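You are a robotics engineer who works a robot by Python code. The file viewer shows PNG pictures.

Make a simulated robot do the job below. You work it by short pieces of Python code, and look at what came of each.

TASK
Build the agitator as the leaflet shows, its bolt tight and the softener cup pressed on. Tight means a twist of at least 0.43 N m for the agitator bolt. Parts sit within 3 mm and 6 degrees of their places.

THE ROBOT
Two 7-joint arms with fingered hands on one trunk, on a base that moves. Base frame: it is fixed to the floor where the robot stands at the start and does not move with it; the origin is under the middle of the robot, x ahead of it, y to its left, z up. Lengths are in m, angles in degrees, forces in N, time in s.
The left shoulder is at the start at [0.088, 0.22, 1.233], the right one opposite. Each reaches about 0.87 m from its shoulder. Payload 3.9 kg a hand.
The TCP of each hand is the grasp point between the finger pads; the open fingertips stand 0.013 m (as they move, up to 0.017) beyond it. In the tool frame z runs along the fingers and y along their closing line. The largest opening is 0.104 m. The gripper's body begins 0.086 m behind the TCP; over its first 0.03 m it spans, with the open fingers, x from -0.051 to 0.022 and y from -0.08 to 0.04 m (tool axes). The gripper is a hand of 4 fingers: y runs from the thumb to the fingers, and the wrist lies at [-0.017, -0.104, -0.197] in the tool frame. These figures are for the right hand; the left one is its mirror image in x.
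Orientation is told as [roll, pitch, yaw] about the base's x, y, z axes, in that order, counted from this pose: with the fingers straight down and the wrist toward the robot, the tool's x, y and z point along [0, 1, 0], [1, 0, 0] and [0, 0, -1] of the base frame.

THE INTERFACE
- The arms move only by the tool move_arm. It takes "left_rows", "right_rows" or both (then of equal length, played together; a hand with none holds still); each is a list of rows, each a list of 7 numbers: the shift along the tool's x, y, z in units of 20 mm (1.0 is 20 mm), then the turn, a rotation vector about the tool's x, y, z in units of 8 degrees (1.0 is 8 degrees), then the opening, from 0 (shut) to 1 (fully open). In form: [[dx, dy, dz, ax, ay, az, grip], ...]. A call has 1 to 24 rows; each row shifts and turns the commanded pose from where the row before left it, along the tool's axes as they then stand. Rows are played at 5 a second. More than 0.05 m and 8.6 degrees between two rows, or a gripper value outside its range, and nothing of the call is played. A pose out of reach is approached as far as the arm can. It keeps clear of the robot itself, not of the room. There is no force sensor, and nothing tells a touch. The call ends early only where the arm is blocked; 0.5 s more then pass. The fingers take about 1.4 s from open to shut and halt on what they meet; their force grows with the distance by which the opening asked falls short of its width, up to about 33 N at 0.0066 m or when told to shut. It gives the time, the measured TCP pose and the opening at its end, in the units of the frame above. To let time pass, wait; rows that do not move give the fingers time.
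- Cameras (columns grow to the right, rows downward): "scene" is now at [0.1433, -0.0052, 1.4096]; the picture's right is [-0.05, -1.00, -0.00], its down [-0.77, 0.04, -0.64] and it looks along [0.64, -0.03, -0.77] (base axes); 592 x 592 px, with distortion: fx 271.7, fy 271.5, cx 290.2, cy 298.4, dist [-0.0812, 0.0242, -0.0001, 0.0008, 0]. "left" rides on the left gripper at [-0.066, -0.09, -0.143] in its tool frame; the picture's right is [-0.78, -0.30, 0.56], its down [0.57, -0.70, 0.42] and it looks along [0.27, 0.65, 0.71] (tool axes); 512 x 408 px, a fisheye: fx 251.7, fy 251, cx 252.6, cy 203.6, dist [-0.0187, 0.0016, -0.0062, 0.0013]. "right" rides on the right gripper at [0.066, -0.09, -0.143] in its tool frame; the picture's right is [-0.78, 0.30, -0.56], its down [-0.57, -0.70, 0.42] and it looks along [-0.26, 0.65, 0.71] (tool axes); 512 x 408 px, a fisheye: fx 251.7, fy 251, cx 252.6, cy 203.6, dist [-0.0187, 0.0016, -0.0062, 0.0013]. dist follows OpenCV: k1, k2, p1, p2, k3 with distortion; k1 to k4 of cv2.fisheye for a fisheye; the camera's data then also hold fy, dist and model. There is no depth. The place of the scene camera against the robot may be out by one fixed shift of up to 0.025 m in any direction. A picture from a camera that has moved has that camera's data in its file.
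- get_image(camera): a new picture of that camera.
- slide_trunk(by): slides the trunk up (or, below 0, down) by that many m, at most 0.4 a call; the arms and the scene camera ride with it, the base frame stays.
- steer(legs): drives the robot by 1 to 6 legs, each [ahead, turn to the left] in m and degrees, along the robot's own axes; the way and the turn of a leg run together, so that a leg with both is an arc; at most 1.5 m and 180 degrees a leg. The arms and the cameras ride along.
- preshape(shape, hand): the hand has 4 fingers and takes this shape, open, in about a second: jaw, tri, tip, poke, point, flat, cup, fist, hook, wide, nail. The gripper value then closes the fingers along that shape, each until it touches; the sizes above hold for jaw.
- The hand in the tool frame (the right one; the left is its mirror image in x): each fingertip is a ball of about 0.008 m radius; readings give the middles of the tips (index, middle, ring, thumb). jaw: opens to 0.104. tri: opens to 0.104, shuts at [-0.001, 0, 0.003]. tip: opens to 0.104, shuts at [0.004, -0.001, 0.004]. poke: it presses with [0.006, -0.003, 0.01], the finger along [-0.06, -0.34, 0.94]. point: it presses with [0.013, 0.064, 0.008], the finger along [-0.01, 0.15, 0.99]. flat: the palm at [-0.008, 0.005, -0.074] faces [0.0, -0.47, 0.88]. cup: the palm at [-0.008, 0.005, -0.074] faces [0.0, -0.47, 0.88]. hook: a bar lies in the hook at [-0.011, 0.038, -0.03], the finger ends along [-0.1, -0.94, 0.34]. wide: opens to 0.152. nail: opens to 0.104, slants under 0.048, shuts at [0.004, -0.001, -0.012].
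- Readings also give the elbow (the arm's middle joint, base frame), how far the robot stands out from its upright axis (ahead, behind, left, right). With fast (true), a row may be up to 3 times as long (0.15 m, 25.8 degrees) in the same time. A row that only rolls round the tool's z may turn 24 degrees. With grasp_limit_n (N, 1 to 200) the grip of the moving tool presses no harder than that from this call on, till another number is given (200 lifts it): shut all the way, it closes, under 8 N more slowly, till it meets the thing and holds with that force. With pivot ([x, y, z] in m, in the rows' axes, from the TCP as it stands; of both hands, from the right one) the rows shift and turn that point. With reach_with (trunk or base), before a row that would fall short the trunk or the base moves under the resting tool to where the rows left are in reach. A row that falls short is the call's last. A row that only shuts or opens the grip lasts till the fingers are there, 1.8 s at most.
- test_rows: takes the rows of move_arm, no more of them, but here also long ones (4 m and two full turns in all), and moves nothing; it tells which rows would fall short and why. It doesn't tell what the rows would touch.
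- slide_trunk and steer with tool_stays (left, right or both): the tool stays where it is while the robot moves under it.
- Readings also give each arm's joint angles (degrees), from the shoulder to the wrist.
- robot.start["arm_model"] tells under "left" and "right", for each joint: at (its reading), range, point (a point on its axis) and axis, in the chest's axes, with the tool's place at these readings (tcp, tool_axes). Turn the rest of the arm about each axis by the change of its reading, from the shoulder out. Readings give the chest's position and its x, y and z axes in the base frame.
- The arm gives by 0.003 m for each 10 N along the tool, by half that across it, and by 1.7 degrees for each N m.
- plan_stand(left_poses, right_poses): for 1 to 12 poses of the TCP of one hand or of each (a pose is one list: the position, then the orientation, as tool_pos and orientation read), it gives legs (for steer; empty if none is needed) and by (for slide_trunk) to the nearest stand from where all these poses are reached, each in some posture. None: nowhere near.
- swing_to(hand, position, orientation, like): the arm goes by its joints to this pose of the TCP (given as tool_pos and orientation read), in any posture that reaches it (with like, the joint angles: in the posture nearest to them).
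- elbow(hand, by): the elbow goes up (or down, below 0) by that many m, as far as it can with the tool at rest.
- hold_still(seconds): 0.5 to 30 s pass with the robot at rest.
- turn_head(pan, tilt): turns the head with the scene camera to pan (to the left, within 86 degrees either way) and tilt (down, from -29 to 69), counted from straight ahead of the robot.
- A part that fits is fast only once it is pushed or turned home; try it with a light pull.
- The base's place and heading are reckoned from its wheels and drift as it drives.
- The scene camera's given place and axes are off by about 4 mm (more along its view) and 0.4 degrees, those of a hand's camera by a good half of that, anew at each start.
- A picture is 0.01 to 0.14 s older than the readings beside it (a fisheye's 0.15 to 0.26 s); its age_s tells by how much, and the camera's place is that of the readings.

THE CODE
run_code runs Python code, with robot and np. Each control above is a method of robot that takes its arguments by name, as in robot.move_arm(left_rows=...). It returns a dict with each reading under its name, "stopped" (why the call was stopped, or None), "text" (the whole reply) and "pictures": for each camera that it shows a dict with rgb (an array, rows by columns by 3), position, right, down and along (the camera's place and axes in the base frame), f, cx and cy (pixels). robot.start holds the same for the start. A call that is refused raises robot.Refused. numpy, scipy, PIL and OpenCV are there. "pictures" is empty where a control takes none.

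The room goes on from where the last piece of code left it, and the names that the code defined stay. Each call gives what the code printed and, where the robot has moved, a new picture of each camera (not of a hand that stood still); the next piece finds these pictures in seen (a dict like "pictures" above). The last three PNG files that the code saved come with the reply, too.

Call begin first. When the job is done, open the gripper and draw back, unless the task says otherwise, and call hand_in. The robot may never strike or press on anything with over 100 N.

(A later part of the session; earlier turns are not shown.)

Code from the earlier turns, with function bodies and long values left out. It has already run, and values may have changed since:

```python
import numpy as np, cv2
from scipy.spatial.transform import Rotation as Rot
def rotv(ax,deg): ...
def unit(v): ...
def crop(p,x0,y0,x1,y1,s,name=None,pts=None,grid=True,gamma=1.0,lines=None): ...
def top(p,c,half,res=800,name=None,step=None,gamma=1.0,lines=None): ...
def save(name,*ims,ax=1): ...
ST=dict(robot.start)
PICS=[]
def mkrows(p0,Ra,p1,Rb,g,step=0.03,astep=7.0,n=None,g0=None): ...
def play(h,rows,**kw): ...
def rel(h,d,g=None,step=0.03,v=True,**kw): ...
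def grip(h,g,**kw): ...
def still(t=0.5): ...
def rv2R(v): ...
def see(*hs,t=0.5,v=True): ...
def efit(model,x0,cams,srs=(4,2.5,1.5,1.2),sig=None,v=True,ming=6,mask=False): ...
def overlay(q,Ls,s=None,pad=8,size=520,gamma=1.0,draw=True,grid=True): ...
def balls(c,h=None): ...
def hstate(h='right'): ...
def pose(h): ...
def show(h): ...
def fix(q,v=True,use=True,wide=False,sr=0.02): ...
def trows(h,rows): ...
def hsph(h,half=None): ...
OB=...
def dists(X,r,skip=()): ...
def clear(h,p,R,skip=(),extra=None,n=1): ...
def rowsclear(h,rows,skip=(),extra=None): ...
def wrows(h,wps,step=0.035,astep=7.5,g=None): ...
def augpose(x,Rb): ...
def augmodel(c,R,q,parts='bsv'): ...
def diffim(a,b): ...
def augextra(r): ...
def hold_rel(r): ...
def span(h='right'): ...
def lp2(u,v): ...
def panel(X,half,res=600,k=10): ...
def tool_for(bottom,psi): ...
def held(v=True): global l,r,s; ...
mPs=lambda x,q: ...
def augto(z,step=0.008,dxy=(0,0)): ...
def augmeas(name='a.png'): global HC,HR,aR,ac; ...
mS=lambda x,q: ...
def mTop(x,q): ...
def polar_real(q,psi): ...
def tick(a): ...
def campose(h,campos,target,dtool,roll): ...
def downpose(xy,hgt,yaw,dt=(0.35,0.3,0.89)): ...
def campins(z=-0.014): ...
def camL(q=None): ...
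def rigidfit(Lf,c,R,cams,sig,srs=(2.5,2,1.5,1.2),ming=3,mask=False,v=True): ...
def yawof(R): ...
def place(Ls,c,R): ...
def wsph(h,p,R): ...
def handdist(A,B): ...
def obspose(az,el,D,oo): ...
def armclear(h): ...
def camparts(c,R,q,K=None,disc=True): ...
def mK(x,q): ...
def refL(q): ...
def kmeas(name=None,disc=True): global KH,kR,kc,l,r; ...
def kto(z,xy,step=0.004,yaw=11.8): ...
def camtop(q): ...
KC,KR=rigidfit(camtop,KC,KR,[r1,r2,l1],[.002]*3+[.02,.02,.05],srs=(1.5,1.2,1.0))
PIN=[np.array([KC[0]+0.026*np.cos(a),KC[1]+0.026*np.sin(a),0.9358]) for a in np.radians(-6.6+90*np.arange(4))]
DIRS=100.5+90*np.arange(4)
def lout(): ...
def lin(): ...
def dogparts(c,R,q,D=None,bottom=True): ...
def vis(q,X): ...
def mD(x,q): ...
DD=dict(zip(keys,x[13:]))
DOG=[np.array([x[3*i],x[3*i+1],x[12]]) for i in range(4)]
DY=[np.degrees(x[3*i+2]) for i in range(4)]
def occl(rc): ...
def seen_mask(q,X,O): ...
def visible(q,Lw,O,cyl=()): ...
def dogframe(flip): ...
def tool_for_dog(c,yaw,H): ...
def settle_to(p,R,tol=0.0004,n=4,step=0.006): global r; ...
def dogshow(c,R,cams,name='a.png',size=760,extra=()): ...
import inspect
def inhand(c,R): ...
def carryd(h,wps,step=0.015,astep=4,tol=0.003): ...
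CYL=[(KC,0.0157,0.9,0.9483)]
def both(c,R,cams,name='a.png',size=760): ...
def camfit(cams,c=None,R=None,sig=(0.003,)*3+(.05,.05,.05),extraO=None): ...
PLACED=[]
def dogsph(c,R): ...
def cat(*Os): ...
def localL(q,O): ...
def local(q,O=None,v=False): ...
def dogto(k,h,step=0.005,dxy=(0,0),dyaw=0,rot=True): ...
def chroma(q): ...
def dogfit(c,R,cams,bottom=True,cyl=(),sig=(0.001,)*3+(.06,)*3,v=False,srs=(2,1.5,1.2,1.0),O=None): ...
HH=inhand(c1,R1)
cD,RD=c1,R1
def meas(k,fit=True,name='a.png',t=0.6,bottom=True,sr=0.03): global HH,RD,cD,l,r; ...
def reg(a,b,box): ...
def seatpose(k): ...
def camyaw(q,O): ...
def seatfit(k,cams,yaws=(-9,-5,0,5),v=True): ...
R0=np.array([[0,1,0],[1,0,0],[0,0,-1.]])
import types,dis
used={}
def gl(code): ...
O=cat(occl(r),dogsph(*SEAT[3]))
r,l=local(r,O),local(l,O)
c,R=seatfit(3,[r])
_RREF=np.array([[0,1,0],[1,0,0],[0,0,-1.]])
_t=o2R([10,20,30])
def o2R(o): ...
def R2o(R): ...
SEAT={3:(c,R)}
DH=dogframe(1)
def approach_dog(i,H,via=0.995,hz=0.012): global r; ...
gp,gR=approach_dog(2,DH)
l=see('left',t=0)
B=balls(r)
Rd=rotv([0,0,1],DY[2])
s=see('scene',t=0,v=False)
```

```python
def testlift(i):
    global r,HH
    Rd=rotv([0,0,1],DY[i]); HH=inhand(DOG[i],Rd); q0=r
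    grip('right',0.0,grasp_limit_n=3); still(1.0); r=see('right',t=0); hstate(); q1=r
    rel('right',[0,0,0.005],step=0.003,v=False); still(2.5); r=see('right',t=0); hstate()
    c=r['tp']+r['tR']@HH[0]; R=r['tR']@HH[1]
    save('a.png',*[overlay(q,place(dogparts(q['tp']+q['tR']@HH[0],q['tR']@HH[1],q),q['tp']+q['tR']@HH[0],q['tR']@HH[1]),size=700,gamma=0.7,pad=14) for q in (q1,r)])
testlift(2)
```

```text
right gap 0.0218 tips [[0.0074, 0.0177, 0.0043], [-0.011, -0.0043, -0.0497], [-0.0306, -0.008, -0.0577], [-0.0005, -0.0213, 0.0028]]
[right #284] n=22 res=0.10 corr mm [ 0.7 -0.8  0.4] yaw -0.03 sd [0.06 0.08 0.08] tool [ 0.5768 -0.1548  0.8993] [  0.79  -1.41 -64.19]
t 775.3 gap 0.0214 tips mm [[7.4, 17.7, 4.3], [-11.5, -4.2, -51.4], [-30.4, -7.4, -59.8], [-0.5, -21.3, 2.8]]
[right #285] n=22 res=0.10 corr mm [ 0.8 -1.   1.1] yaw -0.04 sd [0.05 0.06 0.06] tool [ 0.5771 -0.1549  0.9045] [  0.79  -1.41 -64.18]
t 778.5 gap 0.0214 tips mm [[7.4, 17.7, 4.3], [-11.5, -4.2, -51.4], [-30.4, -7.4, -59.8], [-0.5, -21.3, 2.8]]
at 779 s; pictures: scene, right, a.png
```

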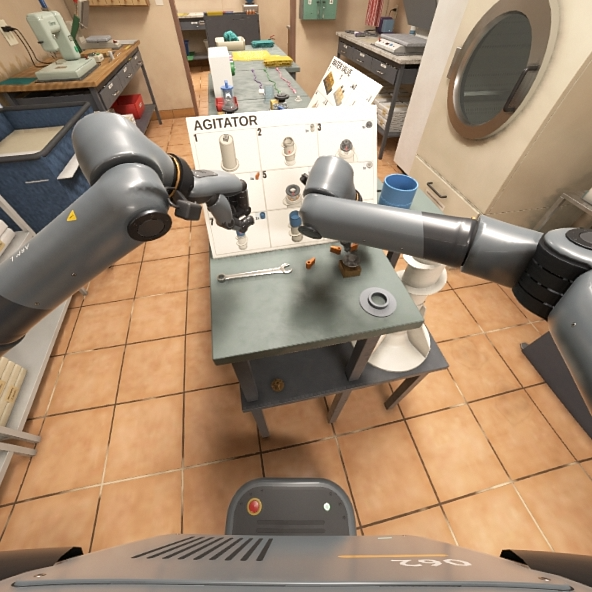

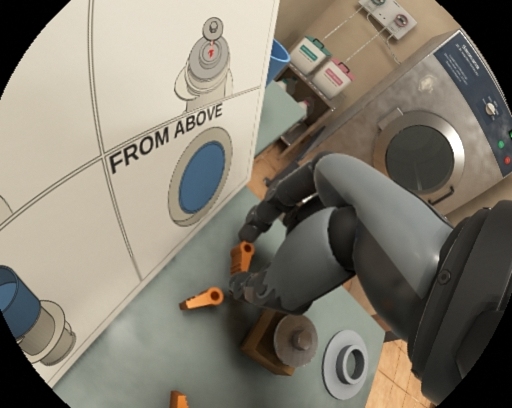

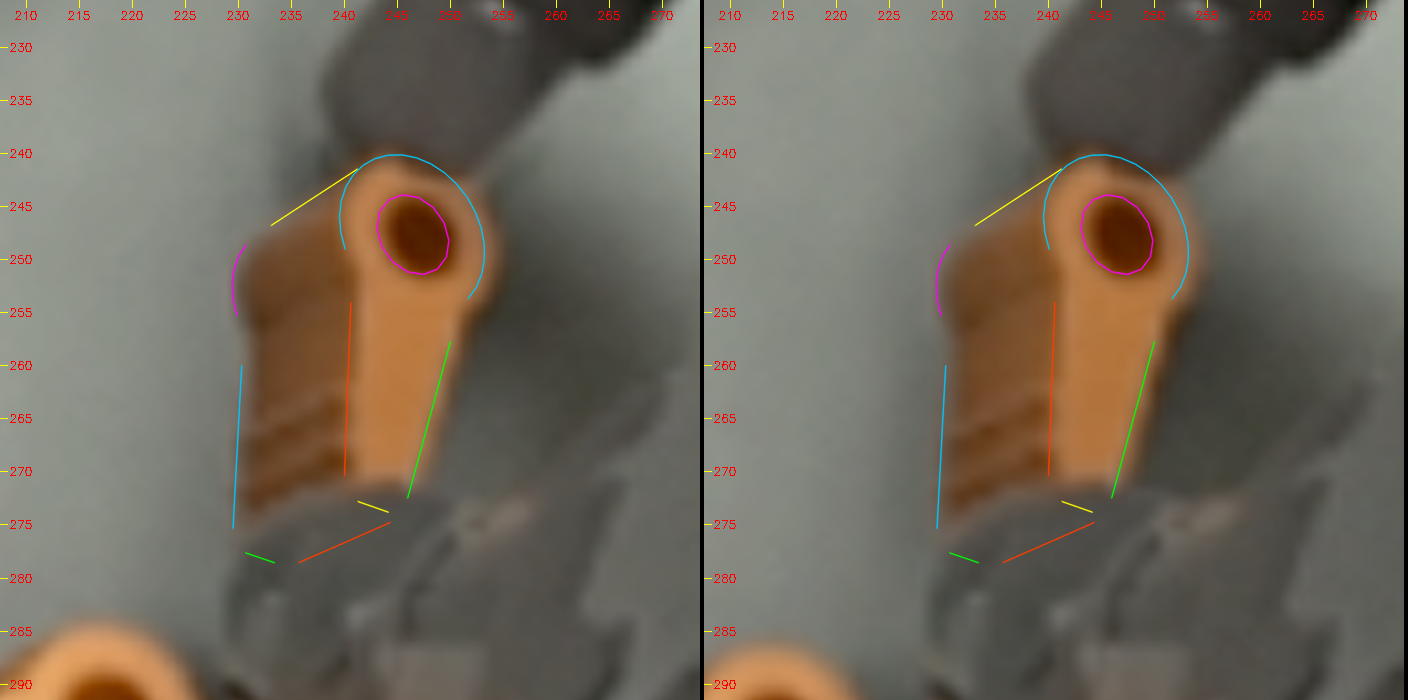

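```python
def topin(k,hz=0.018,mid=None,go=True):
    pT,RT=tool_for_dog([PIN[k][0],PIN[k][1],0.9358+0.0152+hz],DIRS[k],HH); print(pT,R2o(RT))
    pa,Ra=pose('right')
    wps=[([pa[0]-0.008,pa[1],0.94],Ra),([pa[0]-0.02,pa[1],0.988],Ra)]+([] if mid is None else [(mid,RT)])+[([pT[0],pT[1],0.988],RT),(pT,RT)]
    rows=wrows('right',wps,step=0.03); print(rowsclear('right',rows,skip=('table','boss','auger','post'))); trows('right',rows)
    if go: carryd('right',wps,step=0.012,astep=3.5); print(armclear('right'))
    return wps
topin(1,mid=[0.54,-0.2,0.988])
lin(); meas(1,t=1.0,sr=0.06)
```

```text
[ 0.5453 -0.3155  0.9718] [ 0.788  -1.4173 -1.0479]
{'bolt': 0.015, 'leaflet': 0.106, 'side': 0.112}
18 every row is in reach
at [0.5692, -0.1521, 0.9402] [0.8, -1.4, -64.1] tips [[7.4, 17.7, 4.3], [-0.5, -21.3, 2.8]] d 39.8 q [74.6, 41.8, -73.5, 89.7, 52.0, -106.3, 123.6] elb [0.2718, -0.3308, 1.1405]
at [0.5557, -0.1544, 0.9863] [0.6, -1.4, -64.0] tips [[7.4, 17.7, 4.3], [-0.5, -21.3, 2.8]] d 39.8 q [83.0, 47.0, -77.4, 95.1, 61.2, -107.3, 125.6] elb [0.2681, -0.3395, 1.1822]
at [0.5391, -0.1981, 0.9893] [0.7, -1.3, -1.2] tips [[7.4, 17.7, 4.3], [-0.5, -21.3, 2.8]] d 39.8 q [73.3, 76.7, -74.5, 117.1, 56.7, -61.7, 69.3] elb [0.1712, -0.4555, 1.206]
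at [0.5443, -0.3154, 0.9862] [0.8, -1.4, -1.1] tips [[7.4, 17.7, 4.3], [-0.5, -21.3, 2.8]] d 39.8 q [67.8, 88.5, -72.4, 112.8, 65.1, -51.1, 54.2] elb [0.118, -0.4853, 1.2138]
at [0.5464, -0.3131, 0.972] [0.8, -1.3, -0.6] tips [[7.4, 17.7, 4.3], [-0.5, -21.3, 2.8]] d 39.8 q [66.4, 87.8, -73.0, 112.4, 63.3, -49.5, 54.6] elb [0.1207, -0.482, 1.2077]
('boss', 0.188)
left pos [ 0.649  -0.2244  0.9785] ori [ 21.8 -31.3 -54.1] gap 0.0 q [65.8, 0.9, -55.4, 54.8, 7.9, -30.0, 30.7] elb [0.257 0.15  1.048] t 792.6
('bolt', 0.114)
rigid: bottom-pin [ 0.82  0.49 18.13]
in-hand change mm [ 0.36 -0.88 -0.28] deg [-1.8 -0.5 -0.6]
loc [-0.3 -0.2  0.2] [-0.3 -0.1  0.3]
hole bottom - pin tip mm [ 1.31 -0.85 17.86] axis [-0.01   0.031  0.999] yaw err -0.2 balls z [0.9682, 0.9686]
t 793.6 gap 0.0214 tips mm [[7.4, 17.7, 4.3], [-11.5, -4.2, -51.4], [-30.4, -7.4, -59.8], [-0.5, -21.3, 2.8]]
at 794 s; pictures: scene, right, left, a.png
```

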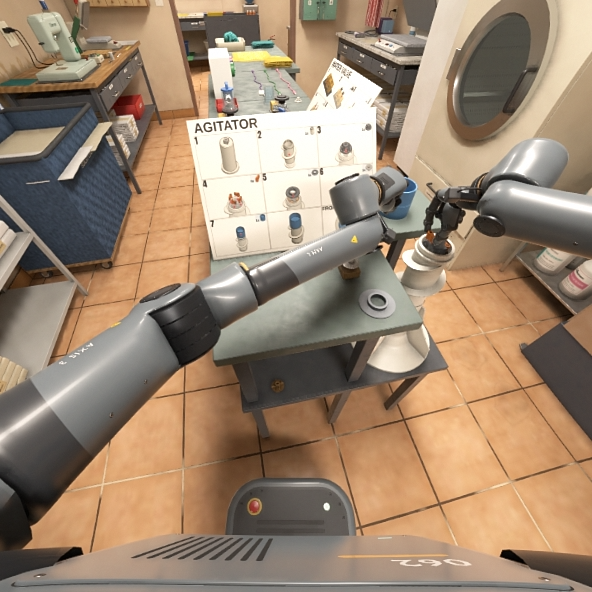

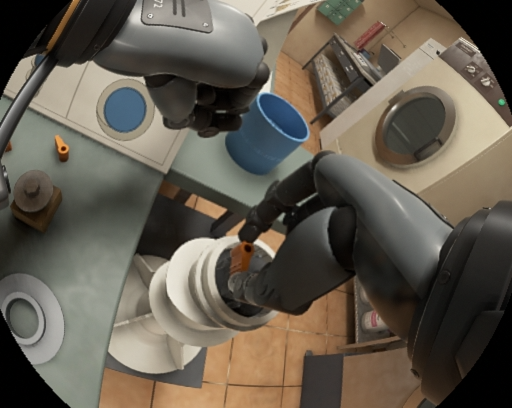

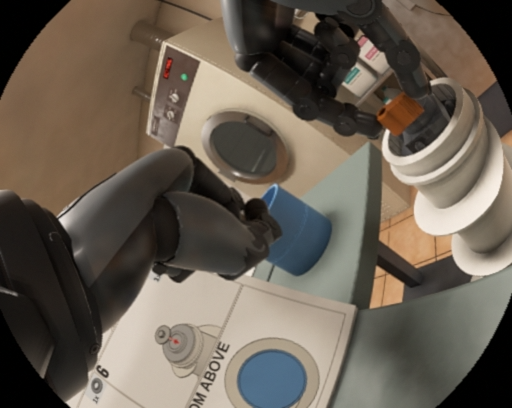

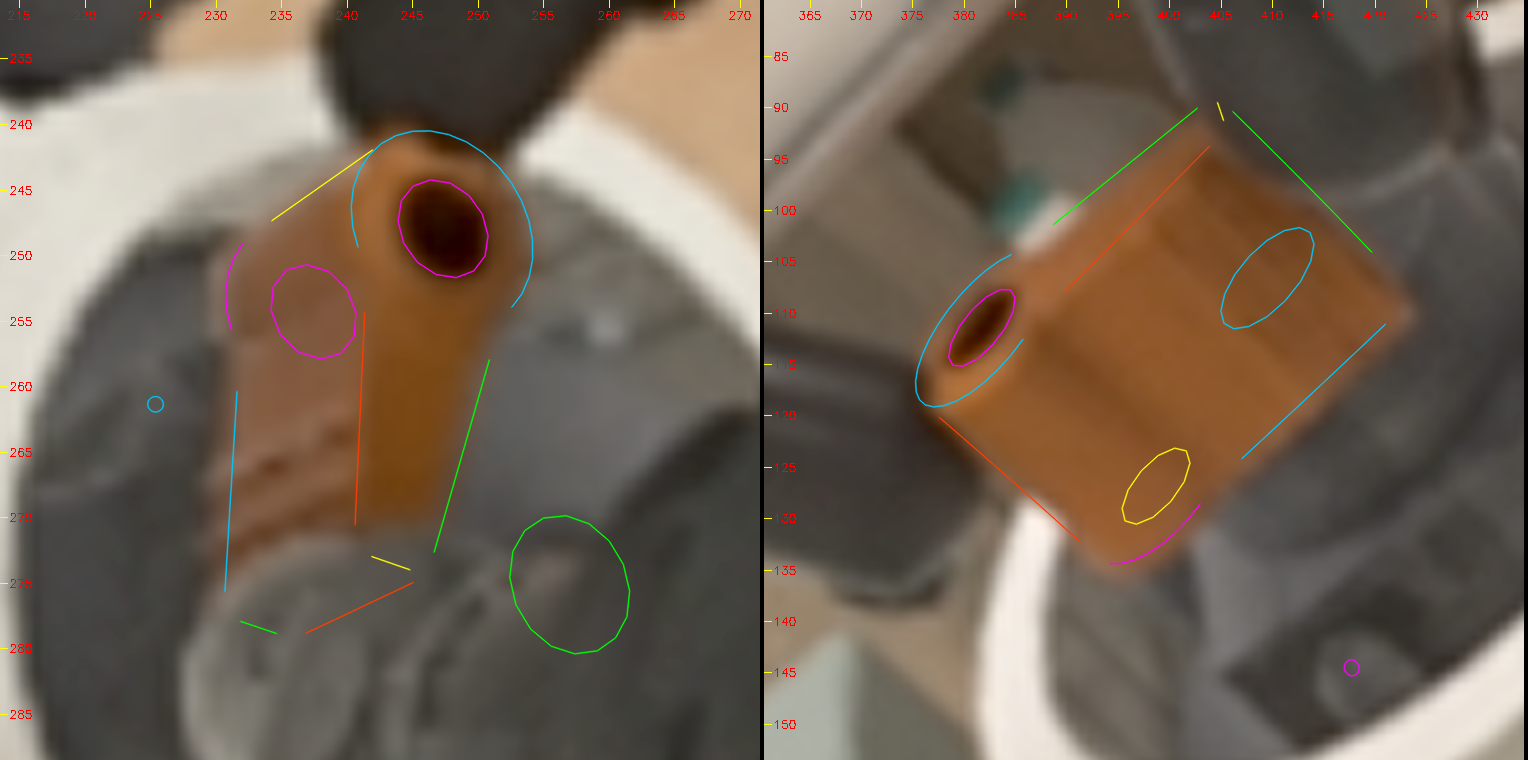

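```python
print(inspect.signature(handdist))
try: print(handdist(*pose('left'),*pose('right')))
except Exception as e: print(e)
def chroma(q):
    im=q['rgb'].astype(np.float32); g=np.clip((im[...,0]-im[...,2])*1.5+20,0,255).astype(np.uint8)
    qq={k_:v_ for k_,v_ in q.items() if k_ not in('f32',)}; qq['rgb']=np.dstack([g,g,g]); qq['g']=g
    return qq
def fitH(c,R,cams):
    O=occl(r); cs=[]; L0={}
    for q in cams:
        P_=place(dogparts(c,R,q),c,R); qc=chroma(q)
        L0[id(q)]=[(L-c)@R for L in visible(q,P_[:1],O,CYL)]; L0[id(qc)]=[(L-c)@R for L in visible(q,P_[1:],O,CYL)]; cs+=[q,qc]
    x=efit(lambda x,q:[(L*[1,1,1+x[6]])@(rv2R(x[3:6])@R).T+x[:3] for L in L0[id(q)]],[*c,0,0,0,0],cs,srs=(2.5,2,1.5,1.2),sig=(0.001,)*3+(.06,)*3+(0.1,),ming=3)
    return x[:3],rv2R(x[3:6])@R,DD['H']*(1+x[6])
c,R,H_=fitH(cD,RD,[r,l]); print(H_,((c-R[:,2]*H_-PIN[1])*1000).round(2),R[:,2],np.degrees(np.arctan2(R[1,0],R[0,0]))%360)
D2=dict(DD,H=H_)
save('a.png',*[overlay(q,place(dogparts(c,R,q,D=D2),c,R),size=390,pad=6) for q in (r,chroma(r),l,chroma(l))])
```

```text
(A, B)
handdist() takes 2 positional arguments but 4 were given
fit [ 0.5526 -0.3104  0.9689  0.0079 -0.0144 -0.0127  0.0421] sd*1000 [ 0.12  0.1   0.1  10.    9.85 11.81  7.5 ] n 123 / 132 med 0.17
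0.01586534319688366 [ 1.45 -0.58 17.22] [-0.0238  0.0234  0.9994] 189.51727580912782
at 794 s; pictures: a.png
```

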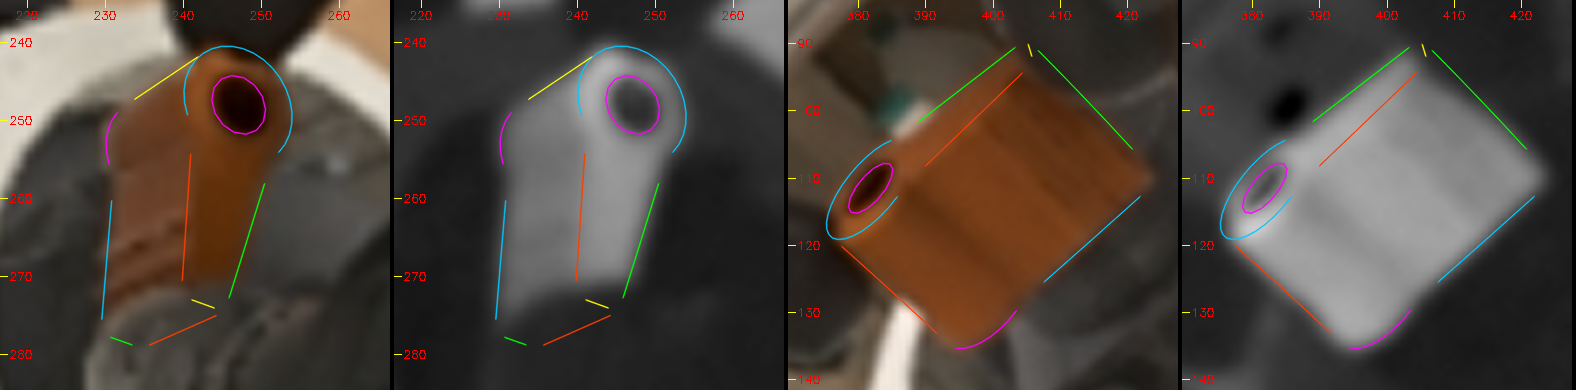

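```python
DD['H']=0.016; HH=inhand(c,R); cD,RD=c,R
print('hands apart',handdist(wsph('left',*pose('left')),wsph('right',*pose('right'))) if True else '')
dogto(1,0.0035); meas(1)
```

```text
hands apart 0.052978729459302557
rigid: bottom-pin [0.28 1.23 4.77]
in-hand change mm [ 0.1  -0.09 -0.07] deg [ 0.1  0.4 -0.2]
loc [-0.  -0.2  0. ] [-0.2  0.2  0.5]
hole bottom - pin tip mm [0.26 1.17 4.7 ] axis [ 0.006 -0.004  1.   ] yaw err -0.5 balls z [0.9557, 0.9568]
t 795.1 gap 0.0214 tips mm [[7.4, 17.7, 4.3], [-11.5, -4.2, -51.4], [-30.4, -7.4, -59.8], [-0.5, -21.3, 2.8]]
at 795 s; pictures: scene, right, a.png
```

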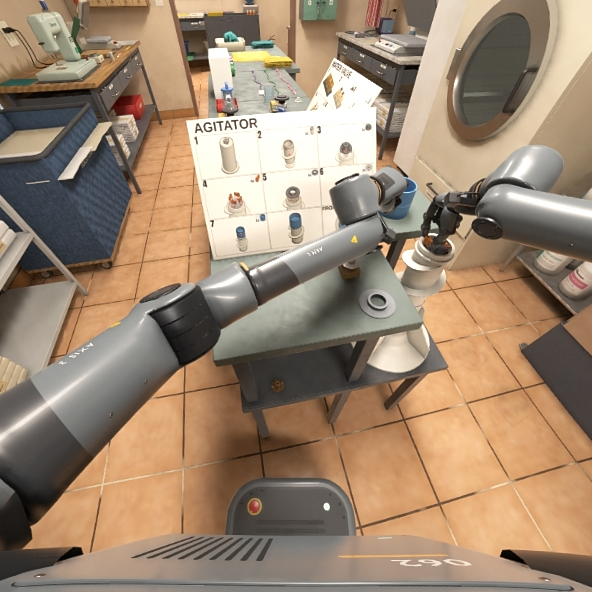

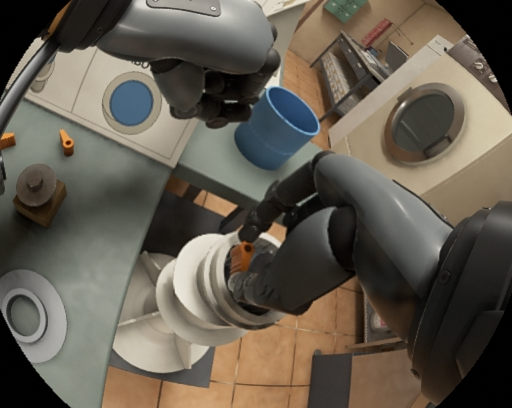

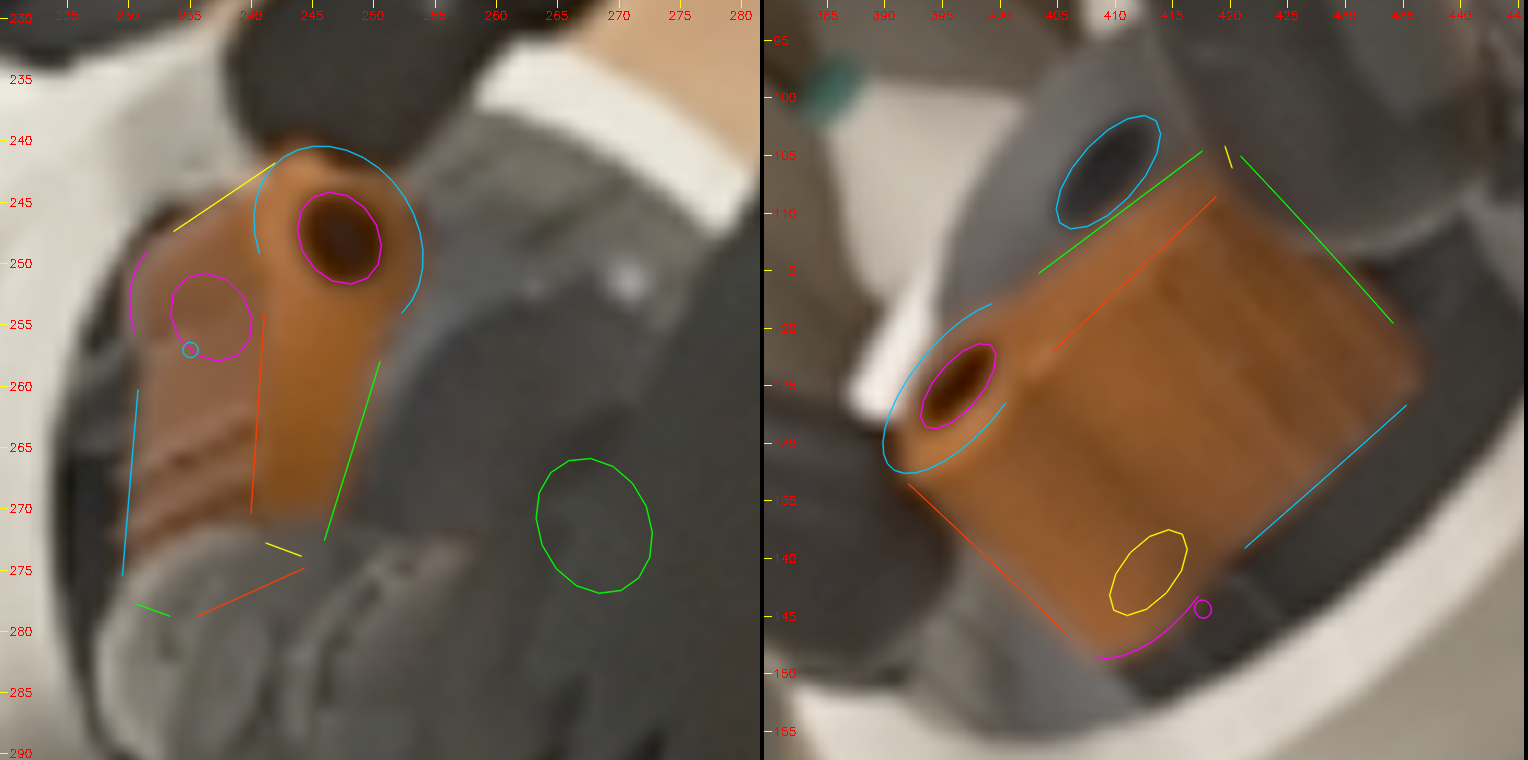

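```python
def lineup(k,h=0.0024,dyaw=0.8,n=4,tol=0.00045):
    for i in range(n):
        e=(np.degrees(np.arctan2(RD[1,0],RD[0,0]))-DIRS[k]-dyaw+180)%360-180
        dogto(k,h,step=0.003,dyaw=dyaw,rot=bool(abs(e)>1.2 or np.hypot(*RD[:2,2])>0.022)); meas(k)
        b=cD-RD[:,2]*DD['H']-PIN[k]
        if np.hypot(b[0],b[1])<tol: break
lineup(1)
```

```text
rigid: bottom-pin [-0.29  0.17  2.71]
in-hand change mm [ 0.03 -0.01  0.03] deg [-0.  -0.   0.2]
loc [-0.4 -0.1  0. ] [-0.2  0.2  0.5]
hole bottom - pin tip mm [-0.25  0.15  2.75] axis [-0.004 -0.003  1.   ] yaw err 1.1 balls z [0.9538, 0.9545]
t 796.4 gap 0.0214 tips mm [[7.4, 17.7, 4.3], [-11.5, -4.2, -51.4], [-30.4, -7.4, -59.8], [-0.5, -21.3, 2.8]]
at 796 s; pictures: scene, a.png
```

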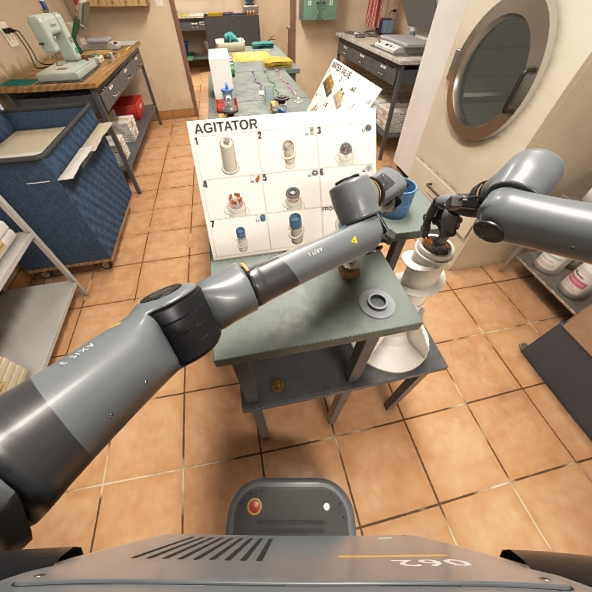

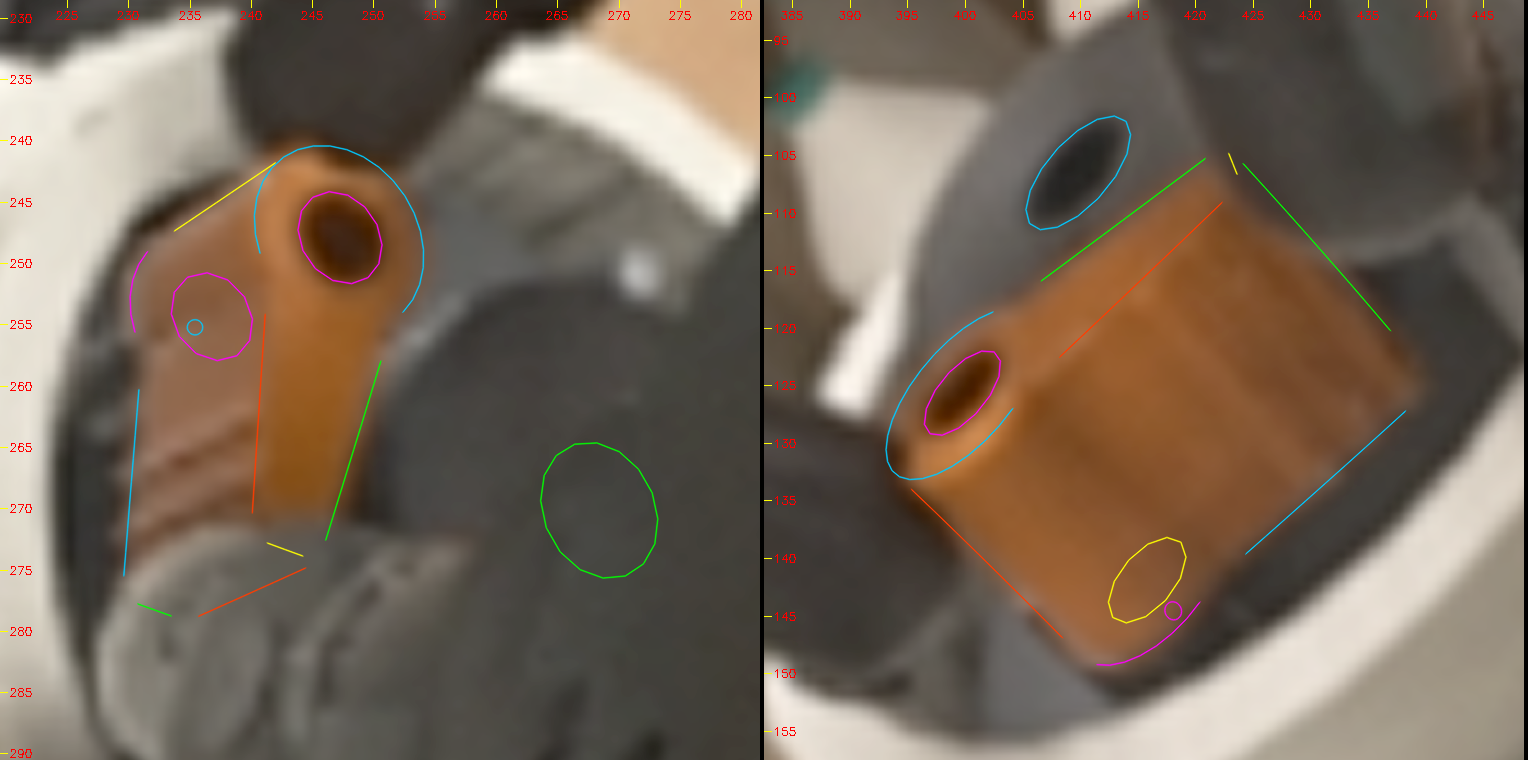

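```python
qa=r
dogto(1,-0.001,step=0.0015,rot=False); meas(1,name='b.png'); print(reg(qa,r,(241,242,253,254)))
b=cD-RD[:,2]*DD['H']-PIN[1]
if np.hypot(b[0],b[1])<0.0009 and b[2]<0.0003:
    dogto(1,-0.0042,step=0.0015,rot=False); meas(1); print(reg(qa,r,(241,242,253,254)))
```

```text
rigid: bottom-pin [ 0.01  0.03 -0.42]
in-hand change mm [ 0.17 -0.11 -0.25] deg [ 0.1 -0.3  0.2]
loc [-0.2 -0.1 -0.2] [-0.2  0.2  0.5]
hole bottom - pin tip mm [ 0.27 -0.06 -0.66] axis [-0.01  -0.004  1.   ] yaw err 1.3 balls z [0.9507, 0.9514]
t 797.8 gap 0.0214 tips mm [[7.4, 17.7, 4.3], [-11.5, -4.2, -51.4], [-30.4, -7.4, -59.8], [-0.5, -21.3, 2.8]]
(0.0, 0.0, 0.99)
rigid: bottom-pin [-0.05 -0.63 -3.91]
in-hand change mm [-0.1   0.06  0.22] deg [-0.  -0.2  0.4]
loc [-0.2 -0.2 -0. ] [-0.1 -0.1  0.3]
hole bottom - pin tip mm [-0.09 -0.56 -3.69] axis [-0.013 -0.004  1.   ] yaw err 1.7 balls z [0.9474, 0.9481]
t 799.3 gap 0.0214 tips mm [[7.4, 17.7, 4.3], [-11.5, -4.2, -51.4], [-30.4, -7.4, -59.8], [-0.5, -21.3, 2.8]]
(0.0, 0.0, 0.99)
at 799 s; pictures: scene, right, b.png, a.png
```

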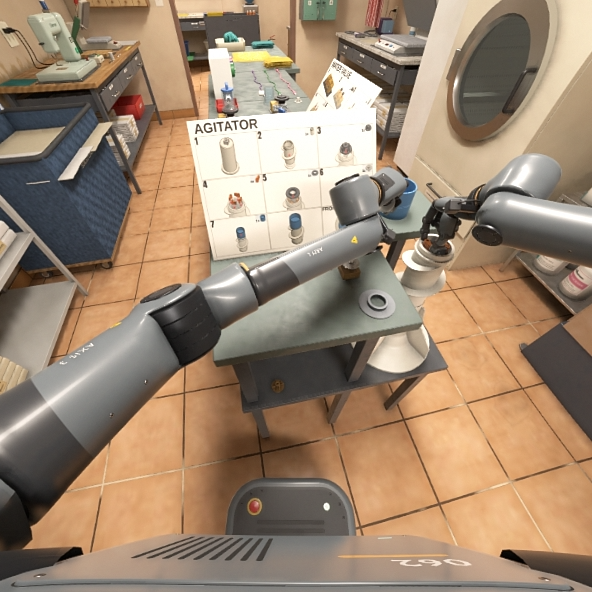

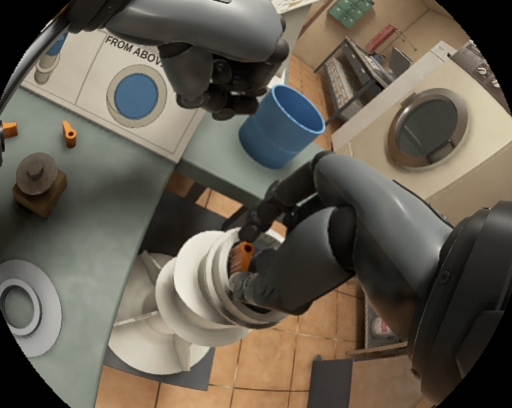

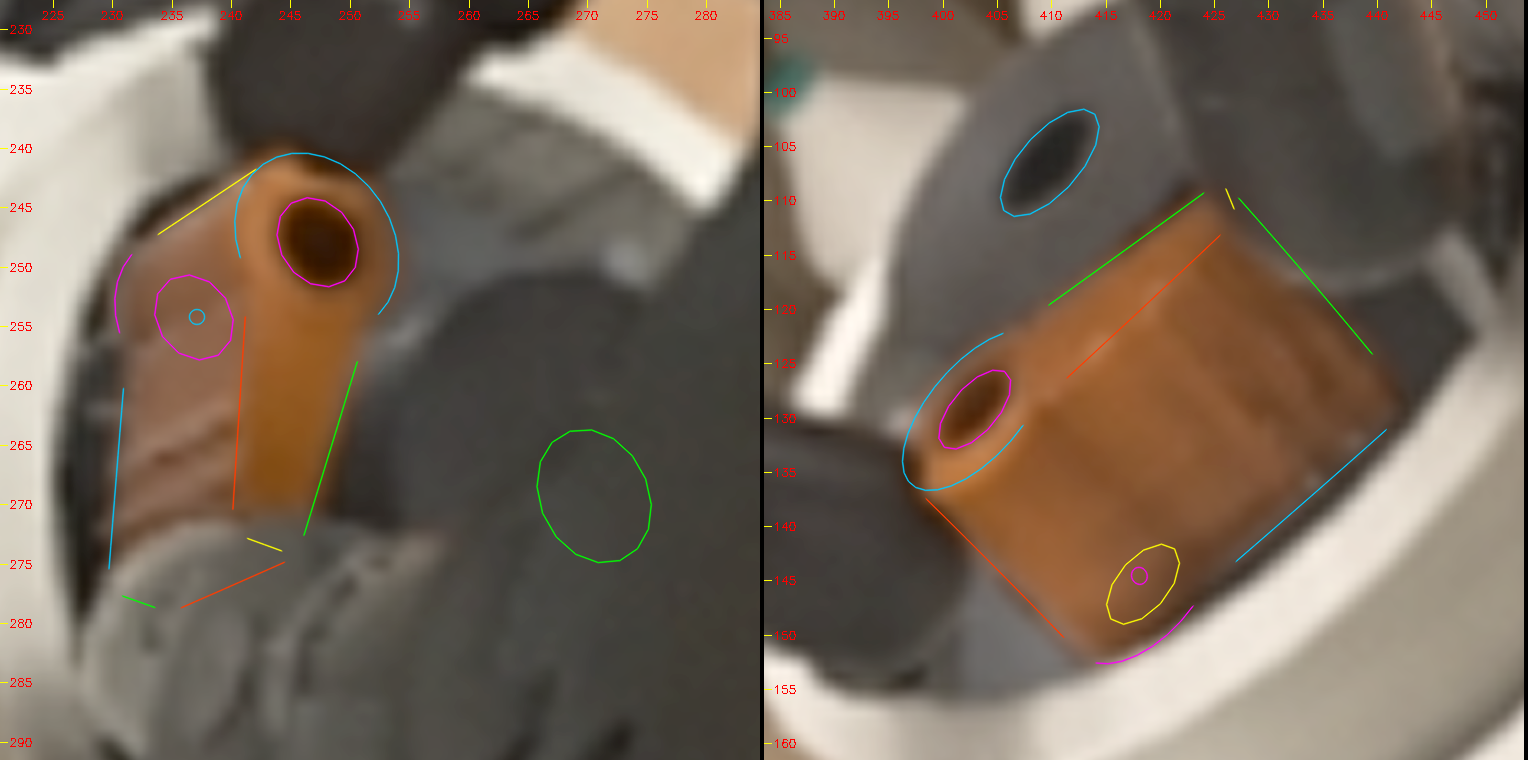

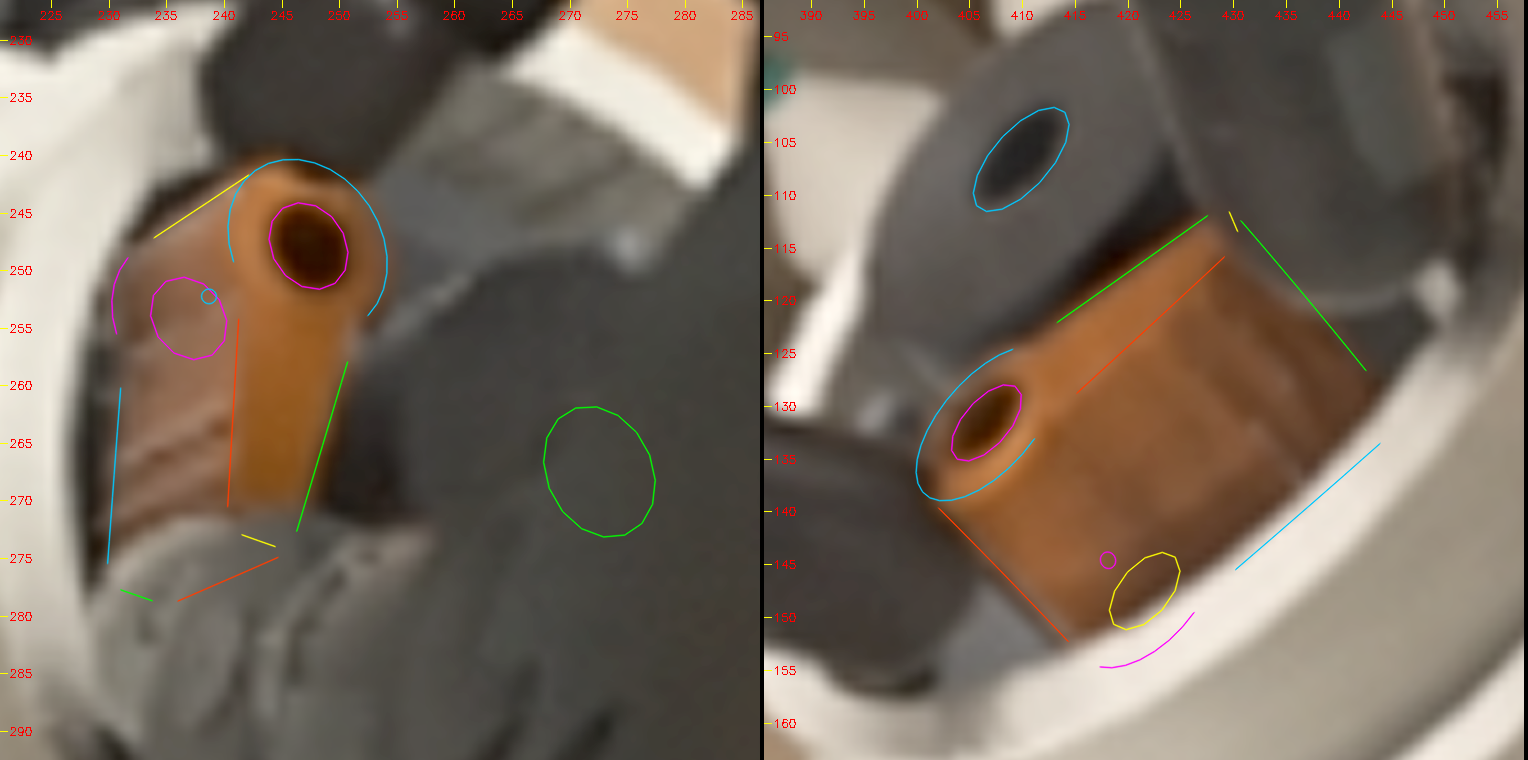

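```python
def release(k,off):
    global r,l
    grip('right',0.285); still(0.8)
    q1=see('left',t=0,v=False)
    rel('right',[0,0,0.012],step=0.004,v=False); rel('right',off,step=0.02)
    SEAT[k]=seatpose(k); survey()
def survey(name='a.png'):
    global r,l
    r,l=see('right','left',t=0.6,v=False); O=cat(occl(r),*[dogsph(*d) for d in SEAT.values()]); r,l=local(r,O),local(l,O); print('loc',(r['loc']*1000).round(1),(l['loc']*1000).round(1),'cam yaw %.1f %.1f'%(camyaw(r,O),camyaw(l,O)))
    for k in list(SEAT): SEAT[k]=seatfit(k,[r])
    PLACED[:]=list(SEAT.values())
    Ls=lambda q:sum([place(dogparts(c,R,q,bottom=False)[:5],c,R) for c,R in SEAT.values()],[])
    save(name,overlay(r,Ls(r),size=520,gamma=0.8,pad=10),top(r,[KC[0],KC[1],0.937],0.045,res=520),overlay(l,Ls(l),size=520,gamma=0.8,pad=10))
release(1,[0.03,-0.075,0.015])
```

```text
right gap 0.0279 tips [[0.0091, 0.0218, 0.0058], [-0.0117, -0.004, -0.047], [-0.0298, -0.0076, -0.0553], [-0.0006, -0.0243, 0.0033]]
right pos [ 0.5739 -0.3914  0.9775] ori [ 2.3 -0.7  1.5] gap 0.0271 q [67.1, 87.2, -72.5, 97.8, 79.7, -44.9, 33.0] elb [ 0.126 -0.481  1.212] t 803.7
loc [-0.9 -0.4  0.8] [-0.3  0.2  0.3] cam yaw 11.9 11.7
dog on pin 3 top centre - nominal mm [0.35 0.28 1.14] coarse -2 yaw err -3.3
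dog on pin 1 top centre - nominal mm [-0.22 -0.08 -0.48] coarse 4 yaw err 4.8
at 804 s; pictures: scene, right, a.png
```

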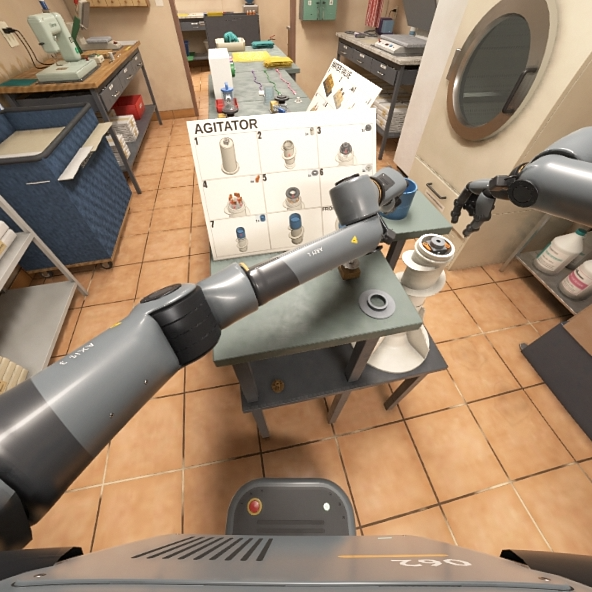

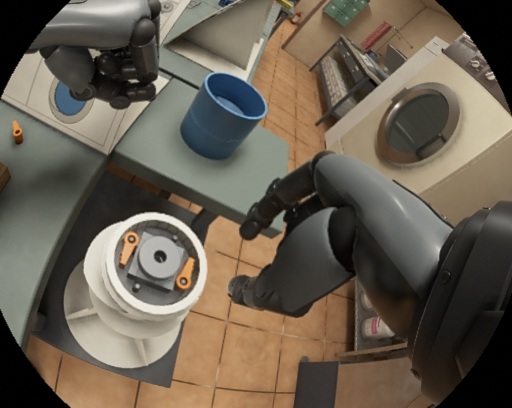

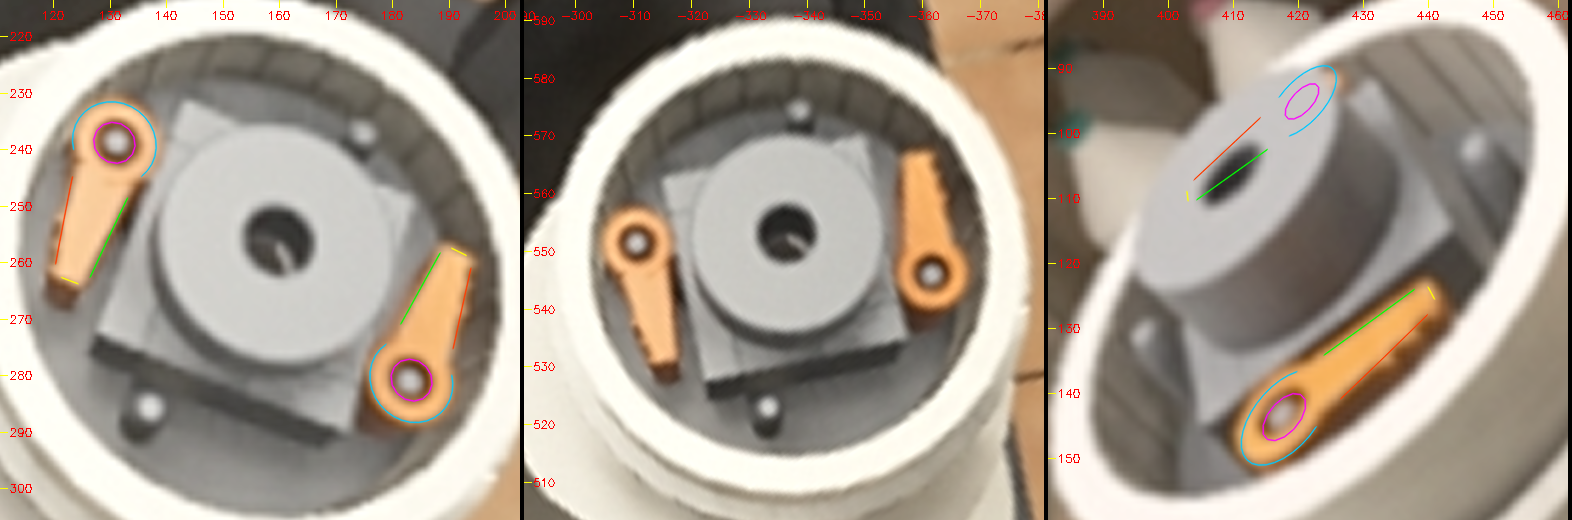

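```python
lout()
TI=np.array([0.0076,0.018,0.0044]); TT=np.array([-0.0001,-0.0209,0.003]); DEPTH=0.0012
def dogframe(flip,tilt=0):
    e=unit(TI-TT)*(-1 if flip else 1); z=np.array([0,0,-1.]); z=unit(z-e*(z@e)); z=rotv(unit(TI-TT),tilt)@z; Rd=np.array([e,np.cross(z,e),z]).T
    mid=(TI+TT)/2; return mid-e*(DD['L']-DD['rh'])/2+z*DEPTH,Rd
for tl in (0,-8,8,12,15):
    H_=dogframe(0,tl); pp,RR=tool_for_dog(DOG[1],DY[1],H_); p2,R2_=tool_for_dog(PIN[0]+[0,0,0.012],DIRS[0],H_)
    print(tl,R2o(RR).round(0),clear('right',pp,RR,skip=('table',)),R2o(R2_).round(0),clear('right',p2,R2_,skip=('post','boss','auger')))
```

```text
left pos [0.4674 0.0994 1.0319] ori [  0.4  -9.7 -35.3] gap 0.0 q [37.7, 55.1, -27.4, 129.1, 54.8, -73.4, 28.5] elb [0.161 0.432 1.049] t 807.7
0 [ 0. -2. 60.] ('leaflet', 0.004) [ 0. -2. 89.] ('table', 0.086)
-8 [ 8. -0. 60.] ('leaflet', -0.003) [ 8. -0. 89.] ('table', 0.086)
8 [-7. -4. 60.] ('bolt', 0.009) [-7. -4. 90.] ('table', 0.086)
12 [-11.  -4.  61.] ('bolt', 0.007) [-11.  -4.  90.] ('table', 0.086)
15 [-14.  -5.  61.] ('bolt', 0.005) [-14.  -5.  90.] ('table', 0.086)
at 808 s; pictures: scene, left
```

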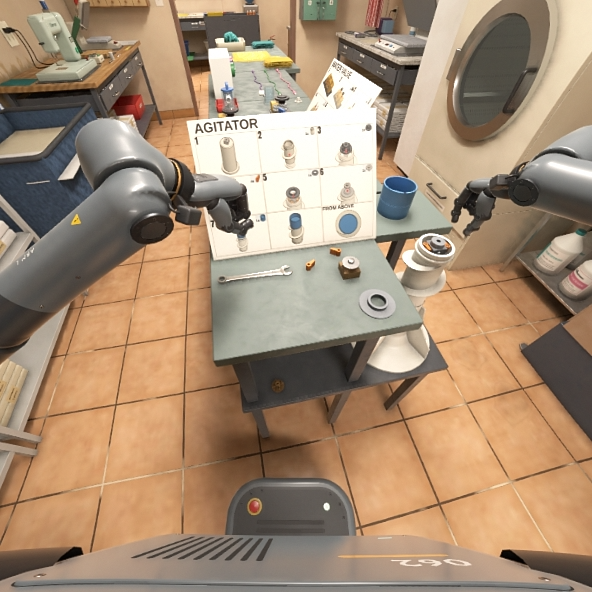

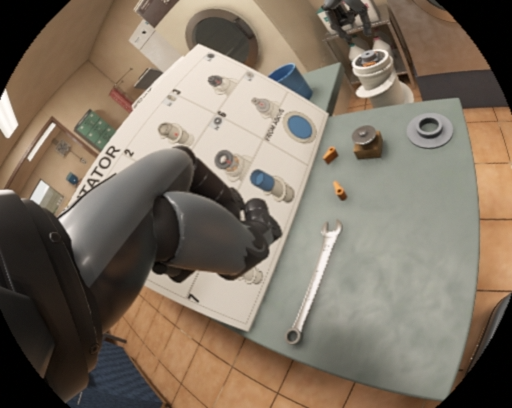

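```python
DH=dogframe(0,8); gp,gR=tool_for_dog(DOG[1],DY[1],DH)
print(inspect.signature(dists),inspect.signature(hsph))
pa,Ra=pose('right')
wps=[([pa[0],pa[1],0.995],Ra),([0.54,-0.27,0.995],o2R([-3,-2,30])),([gp[0]-0.03,gp[1]-0.01,0.99],gR),(gp+[-0.004,0,0.04],gR)]
rows=wrows('right',wps,g=0.30); print(rowsclear('right',rows)); trows('right',rows+mkrows(wps[-1][0],gR,gp,gR,0.3,0.03,7))
for o in OB:
    print(o,clear('right',gp,gR,skip=[k_ for k_ in OB if k_!=o]),end='; ')
print(handdist(wsph('left',*pose('left')),wsph('right',gp,gR)))
```

```text
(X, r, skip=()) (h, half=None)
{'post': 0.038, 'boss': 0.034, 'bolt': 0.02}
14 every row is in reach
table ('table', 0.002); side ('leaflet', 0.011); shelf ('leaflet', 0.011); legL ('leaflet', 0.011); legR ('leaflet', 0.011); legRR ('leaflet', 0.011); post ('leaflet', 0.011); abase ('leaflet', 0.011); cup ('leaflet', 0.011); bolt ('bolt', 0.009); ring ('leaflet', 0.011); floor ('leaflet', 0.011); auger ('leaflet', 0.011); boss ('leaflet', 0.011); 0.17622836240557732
at 808 s; pictures: scene
```

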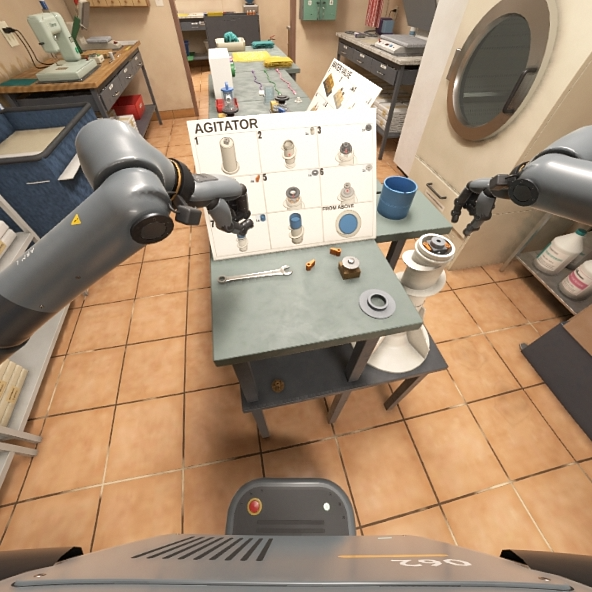

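```python
play('right',rows); show('right'); print(armclear('right'))
r=see('right',t=1.0); settle_to(gp+[0,0,0.014],gR,n=1,step=0.01); hstate(); l=see('left',t=0)
dogshow(DOG[1],rotv([0,0,1],DY[1]),[r,l]); save('b.png',crop(l,270,60,420,220,6,gamma=0.7))
```

```text
right pos [ 0.5725 -0.1063  0.9368] ori [-7.6 -3.2 60.2] gap 0.0287 q [72.1, 61.2, -72.4, 97.8, 88.7, -42.3, -11.3] elb [ 0.221 -0.41   1.168] t 810.7
('bolt', 0.162)
[right #299] n=71 res=0.09 corr mm [ 0.   0.4 -0.4] yaw -0.0 sd [0.11 0.07 0.09] tool [ 0.5727 -0.1062  0.9366] [-7.44 -3.19 60.21]
settled, err mm [ 1.4  -0.18  1.94] deg [ 0.24 -0.18 -0.05] sd [0.1  0.07 0.08]
t 813.3 gap 0.0287 tips mm [[9.4, 22.8, 4.6], [-10.5, -3.9, -45.8], [-30.0, -7.1, -53.2], [-0.1, -23.3, 3.0]]
[left #301] n=53 res=0.09 corr mm [-0.5 -0.5  0.5] yaw -0.01 sd [0.17 0.13 0.13] tool [0.4678 0.0996 1.0319] [  0.3   -9.61 -35.27]
at 813 s; pictures: scene, right, a.png, b.png
```

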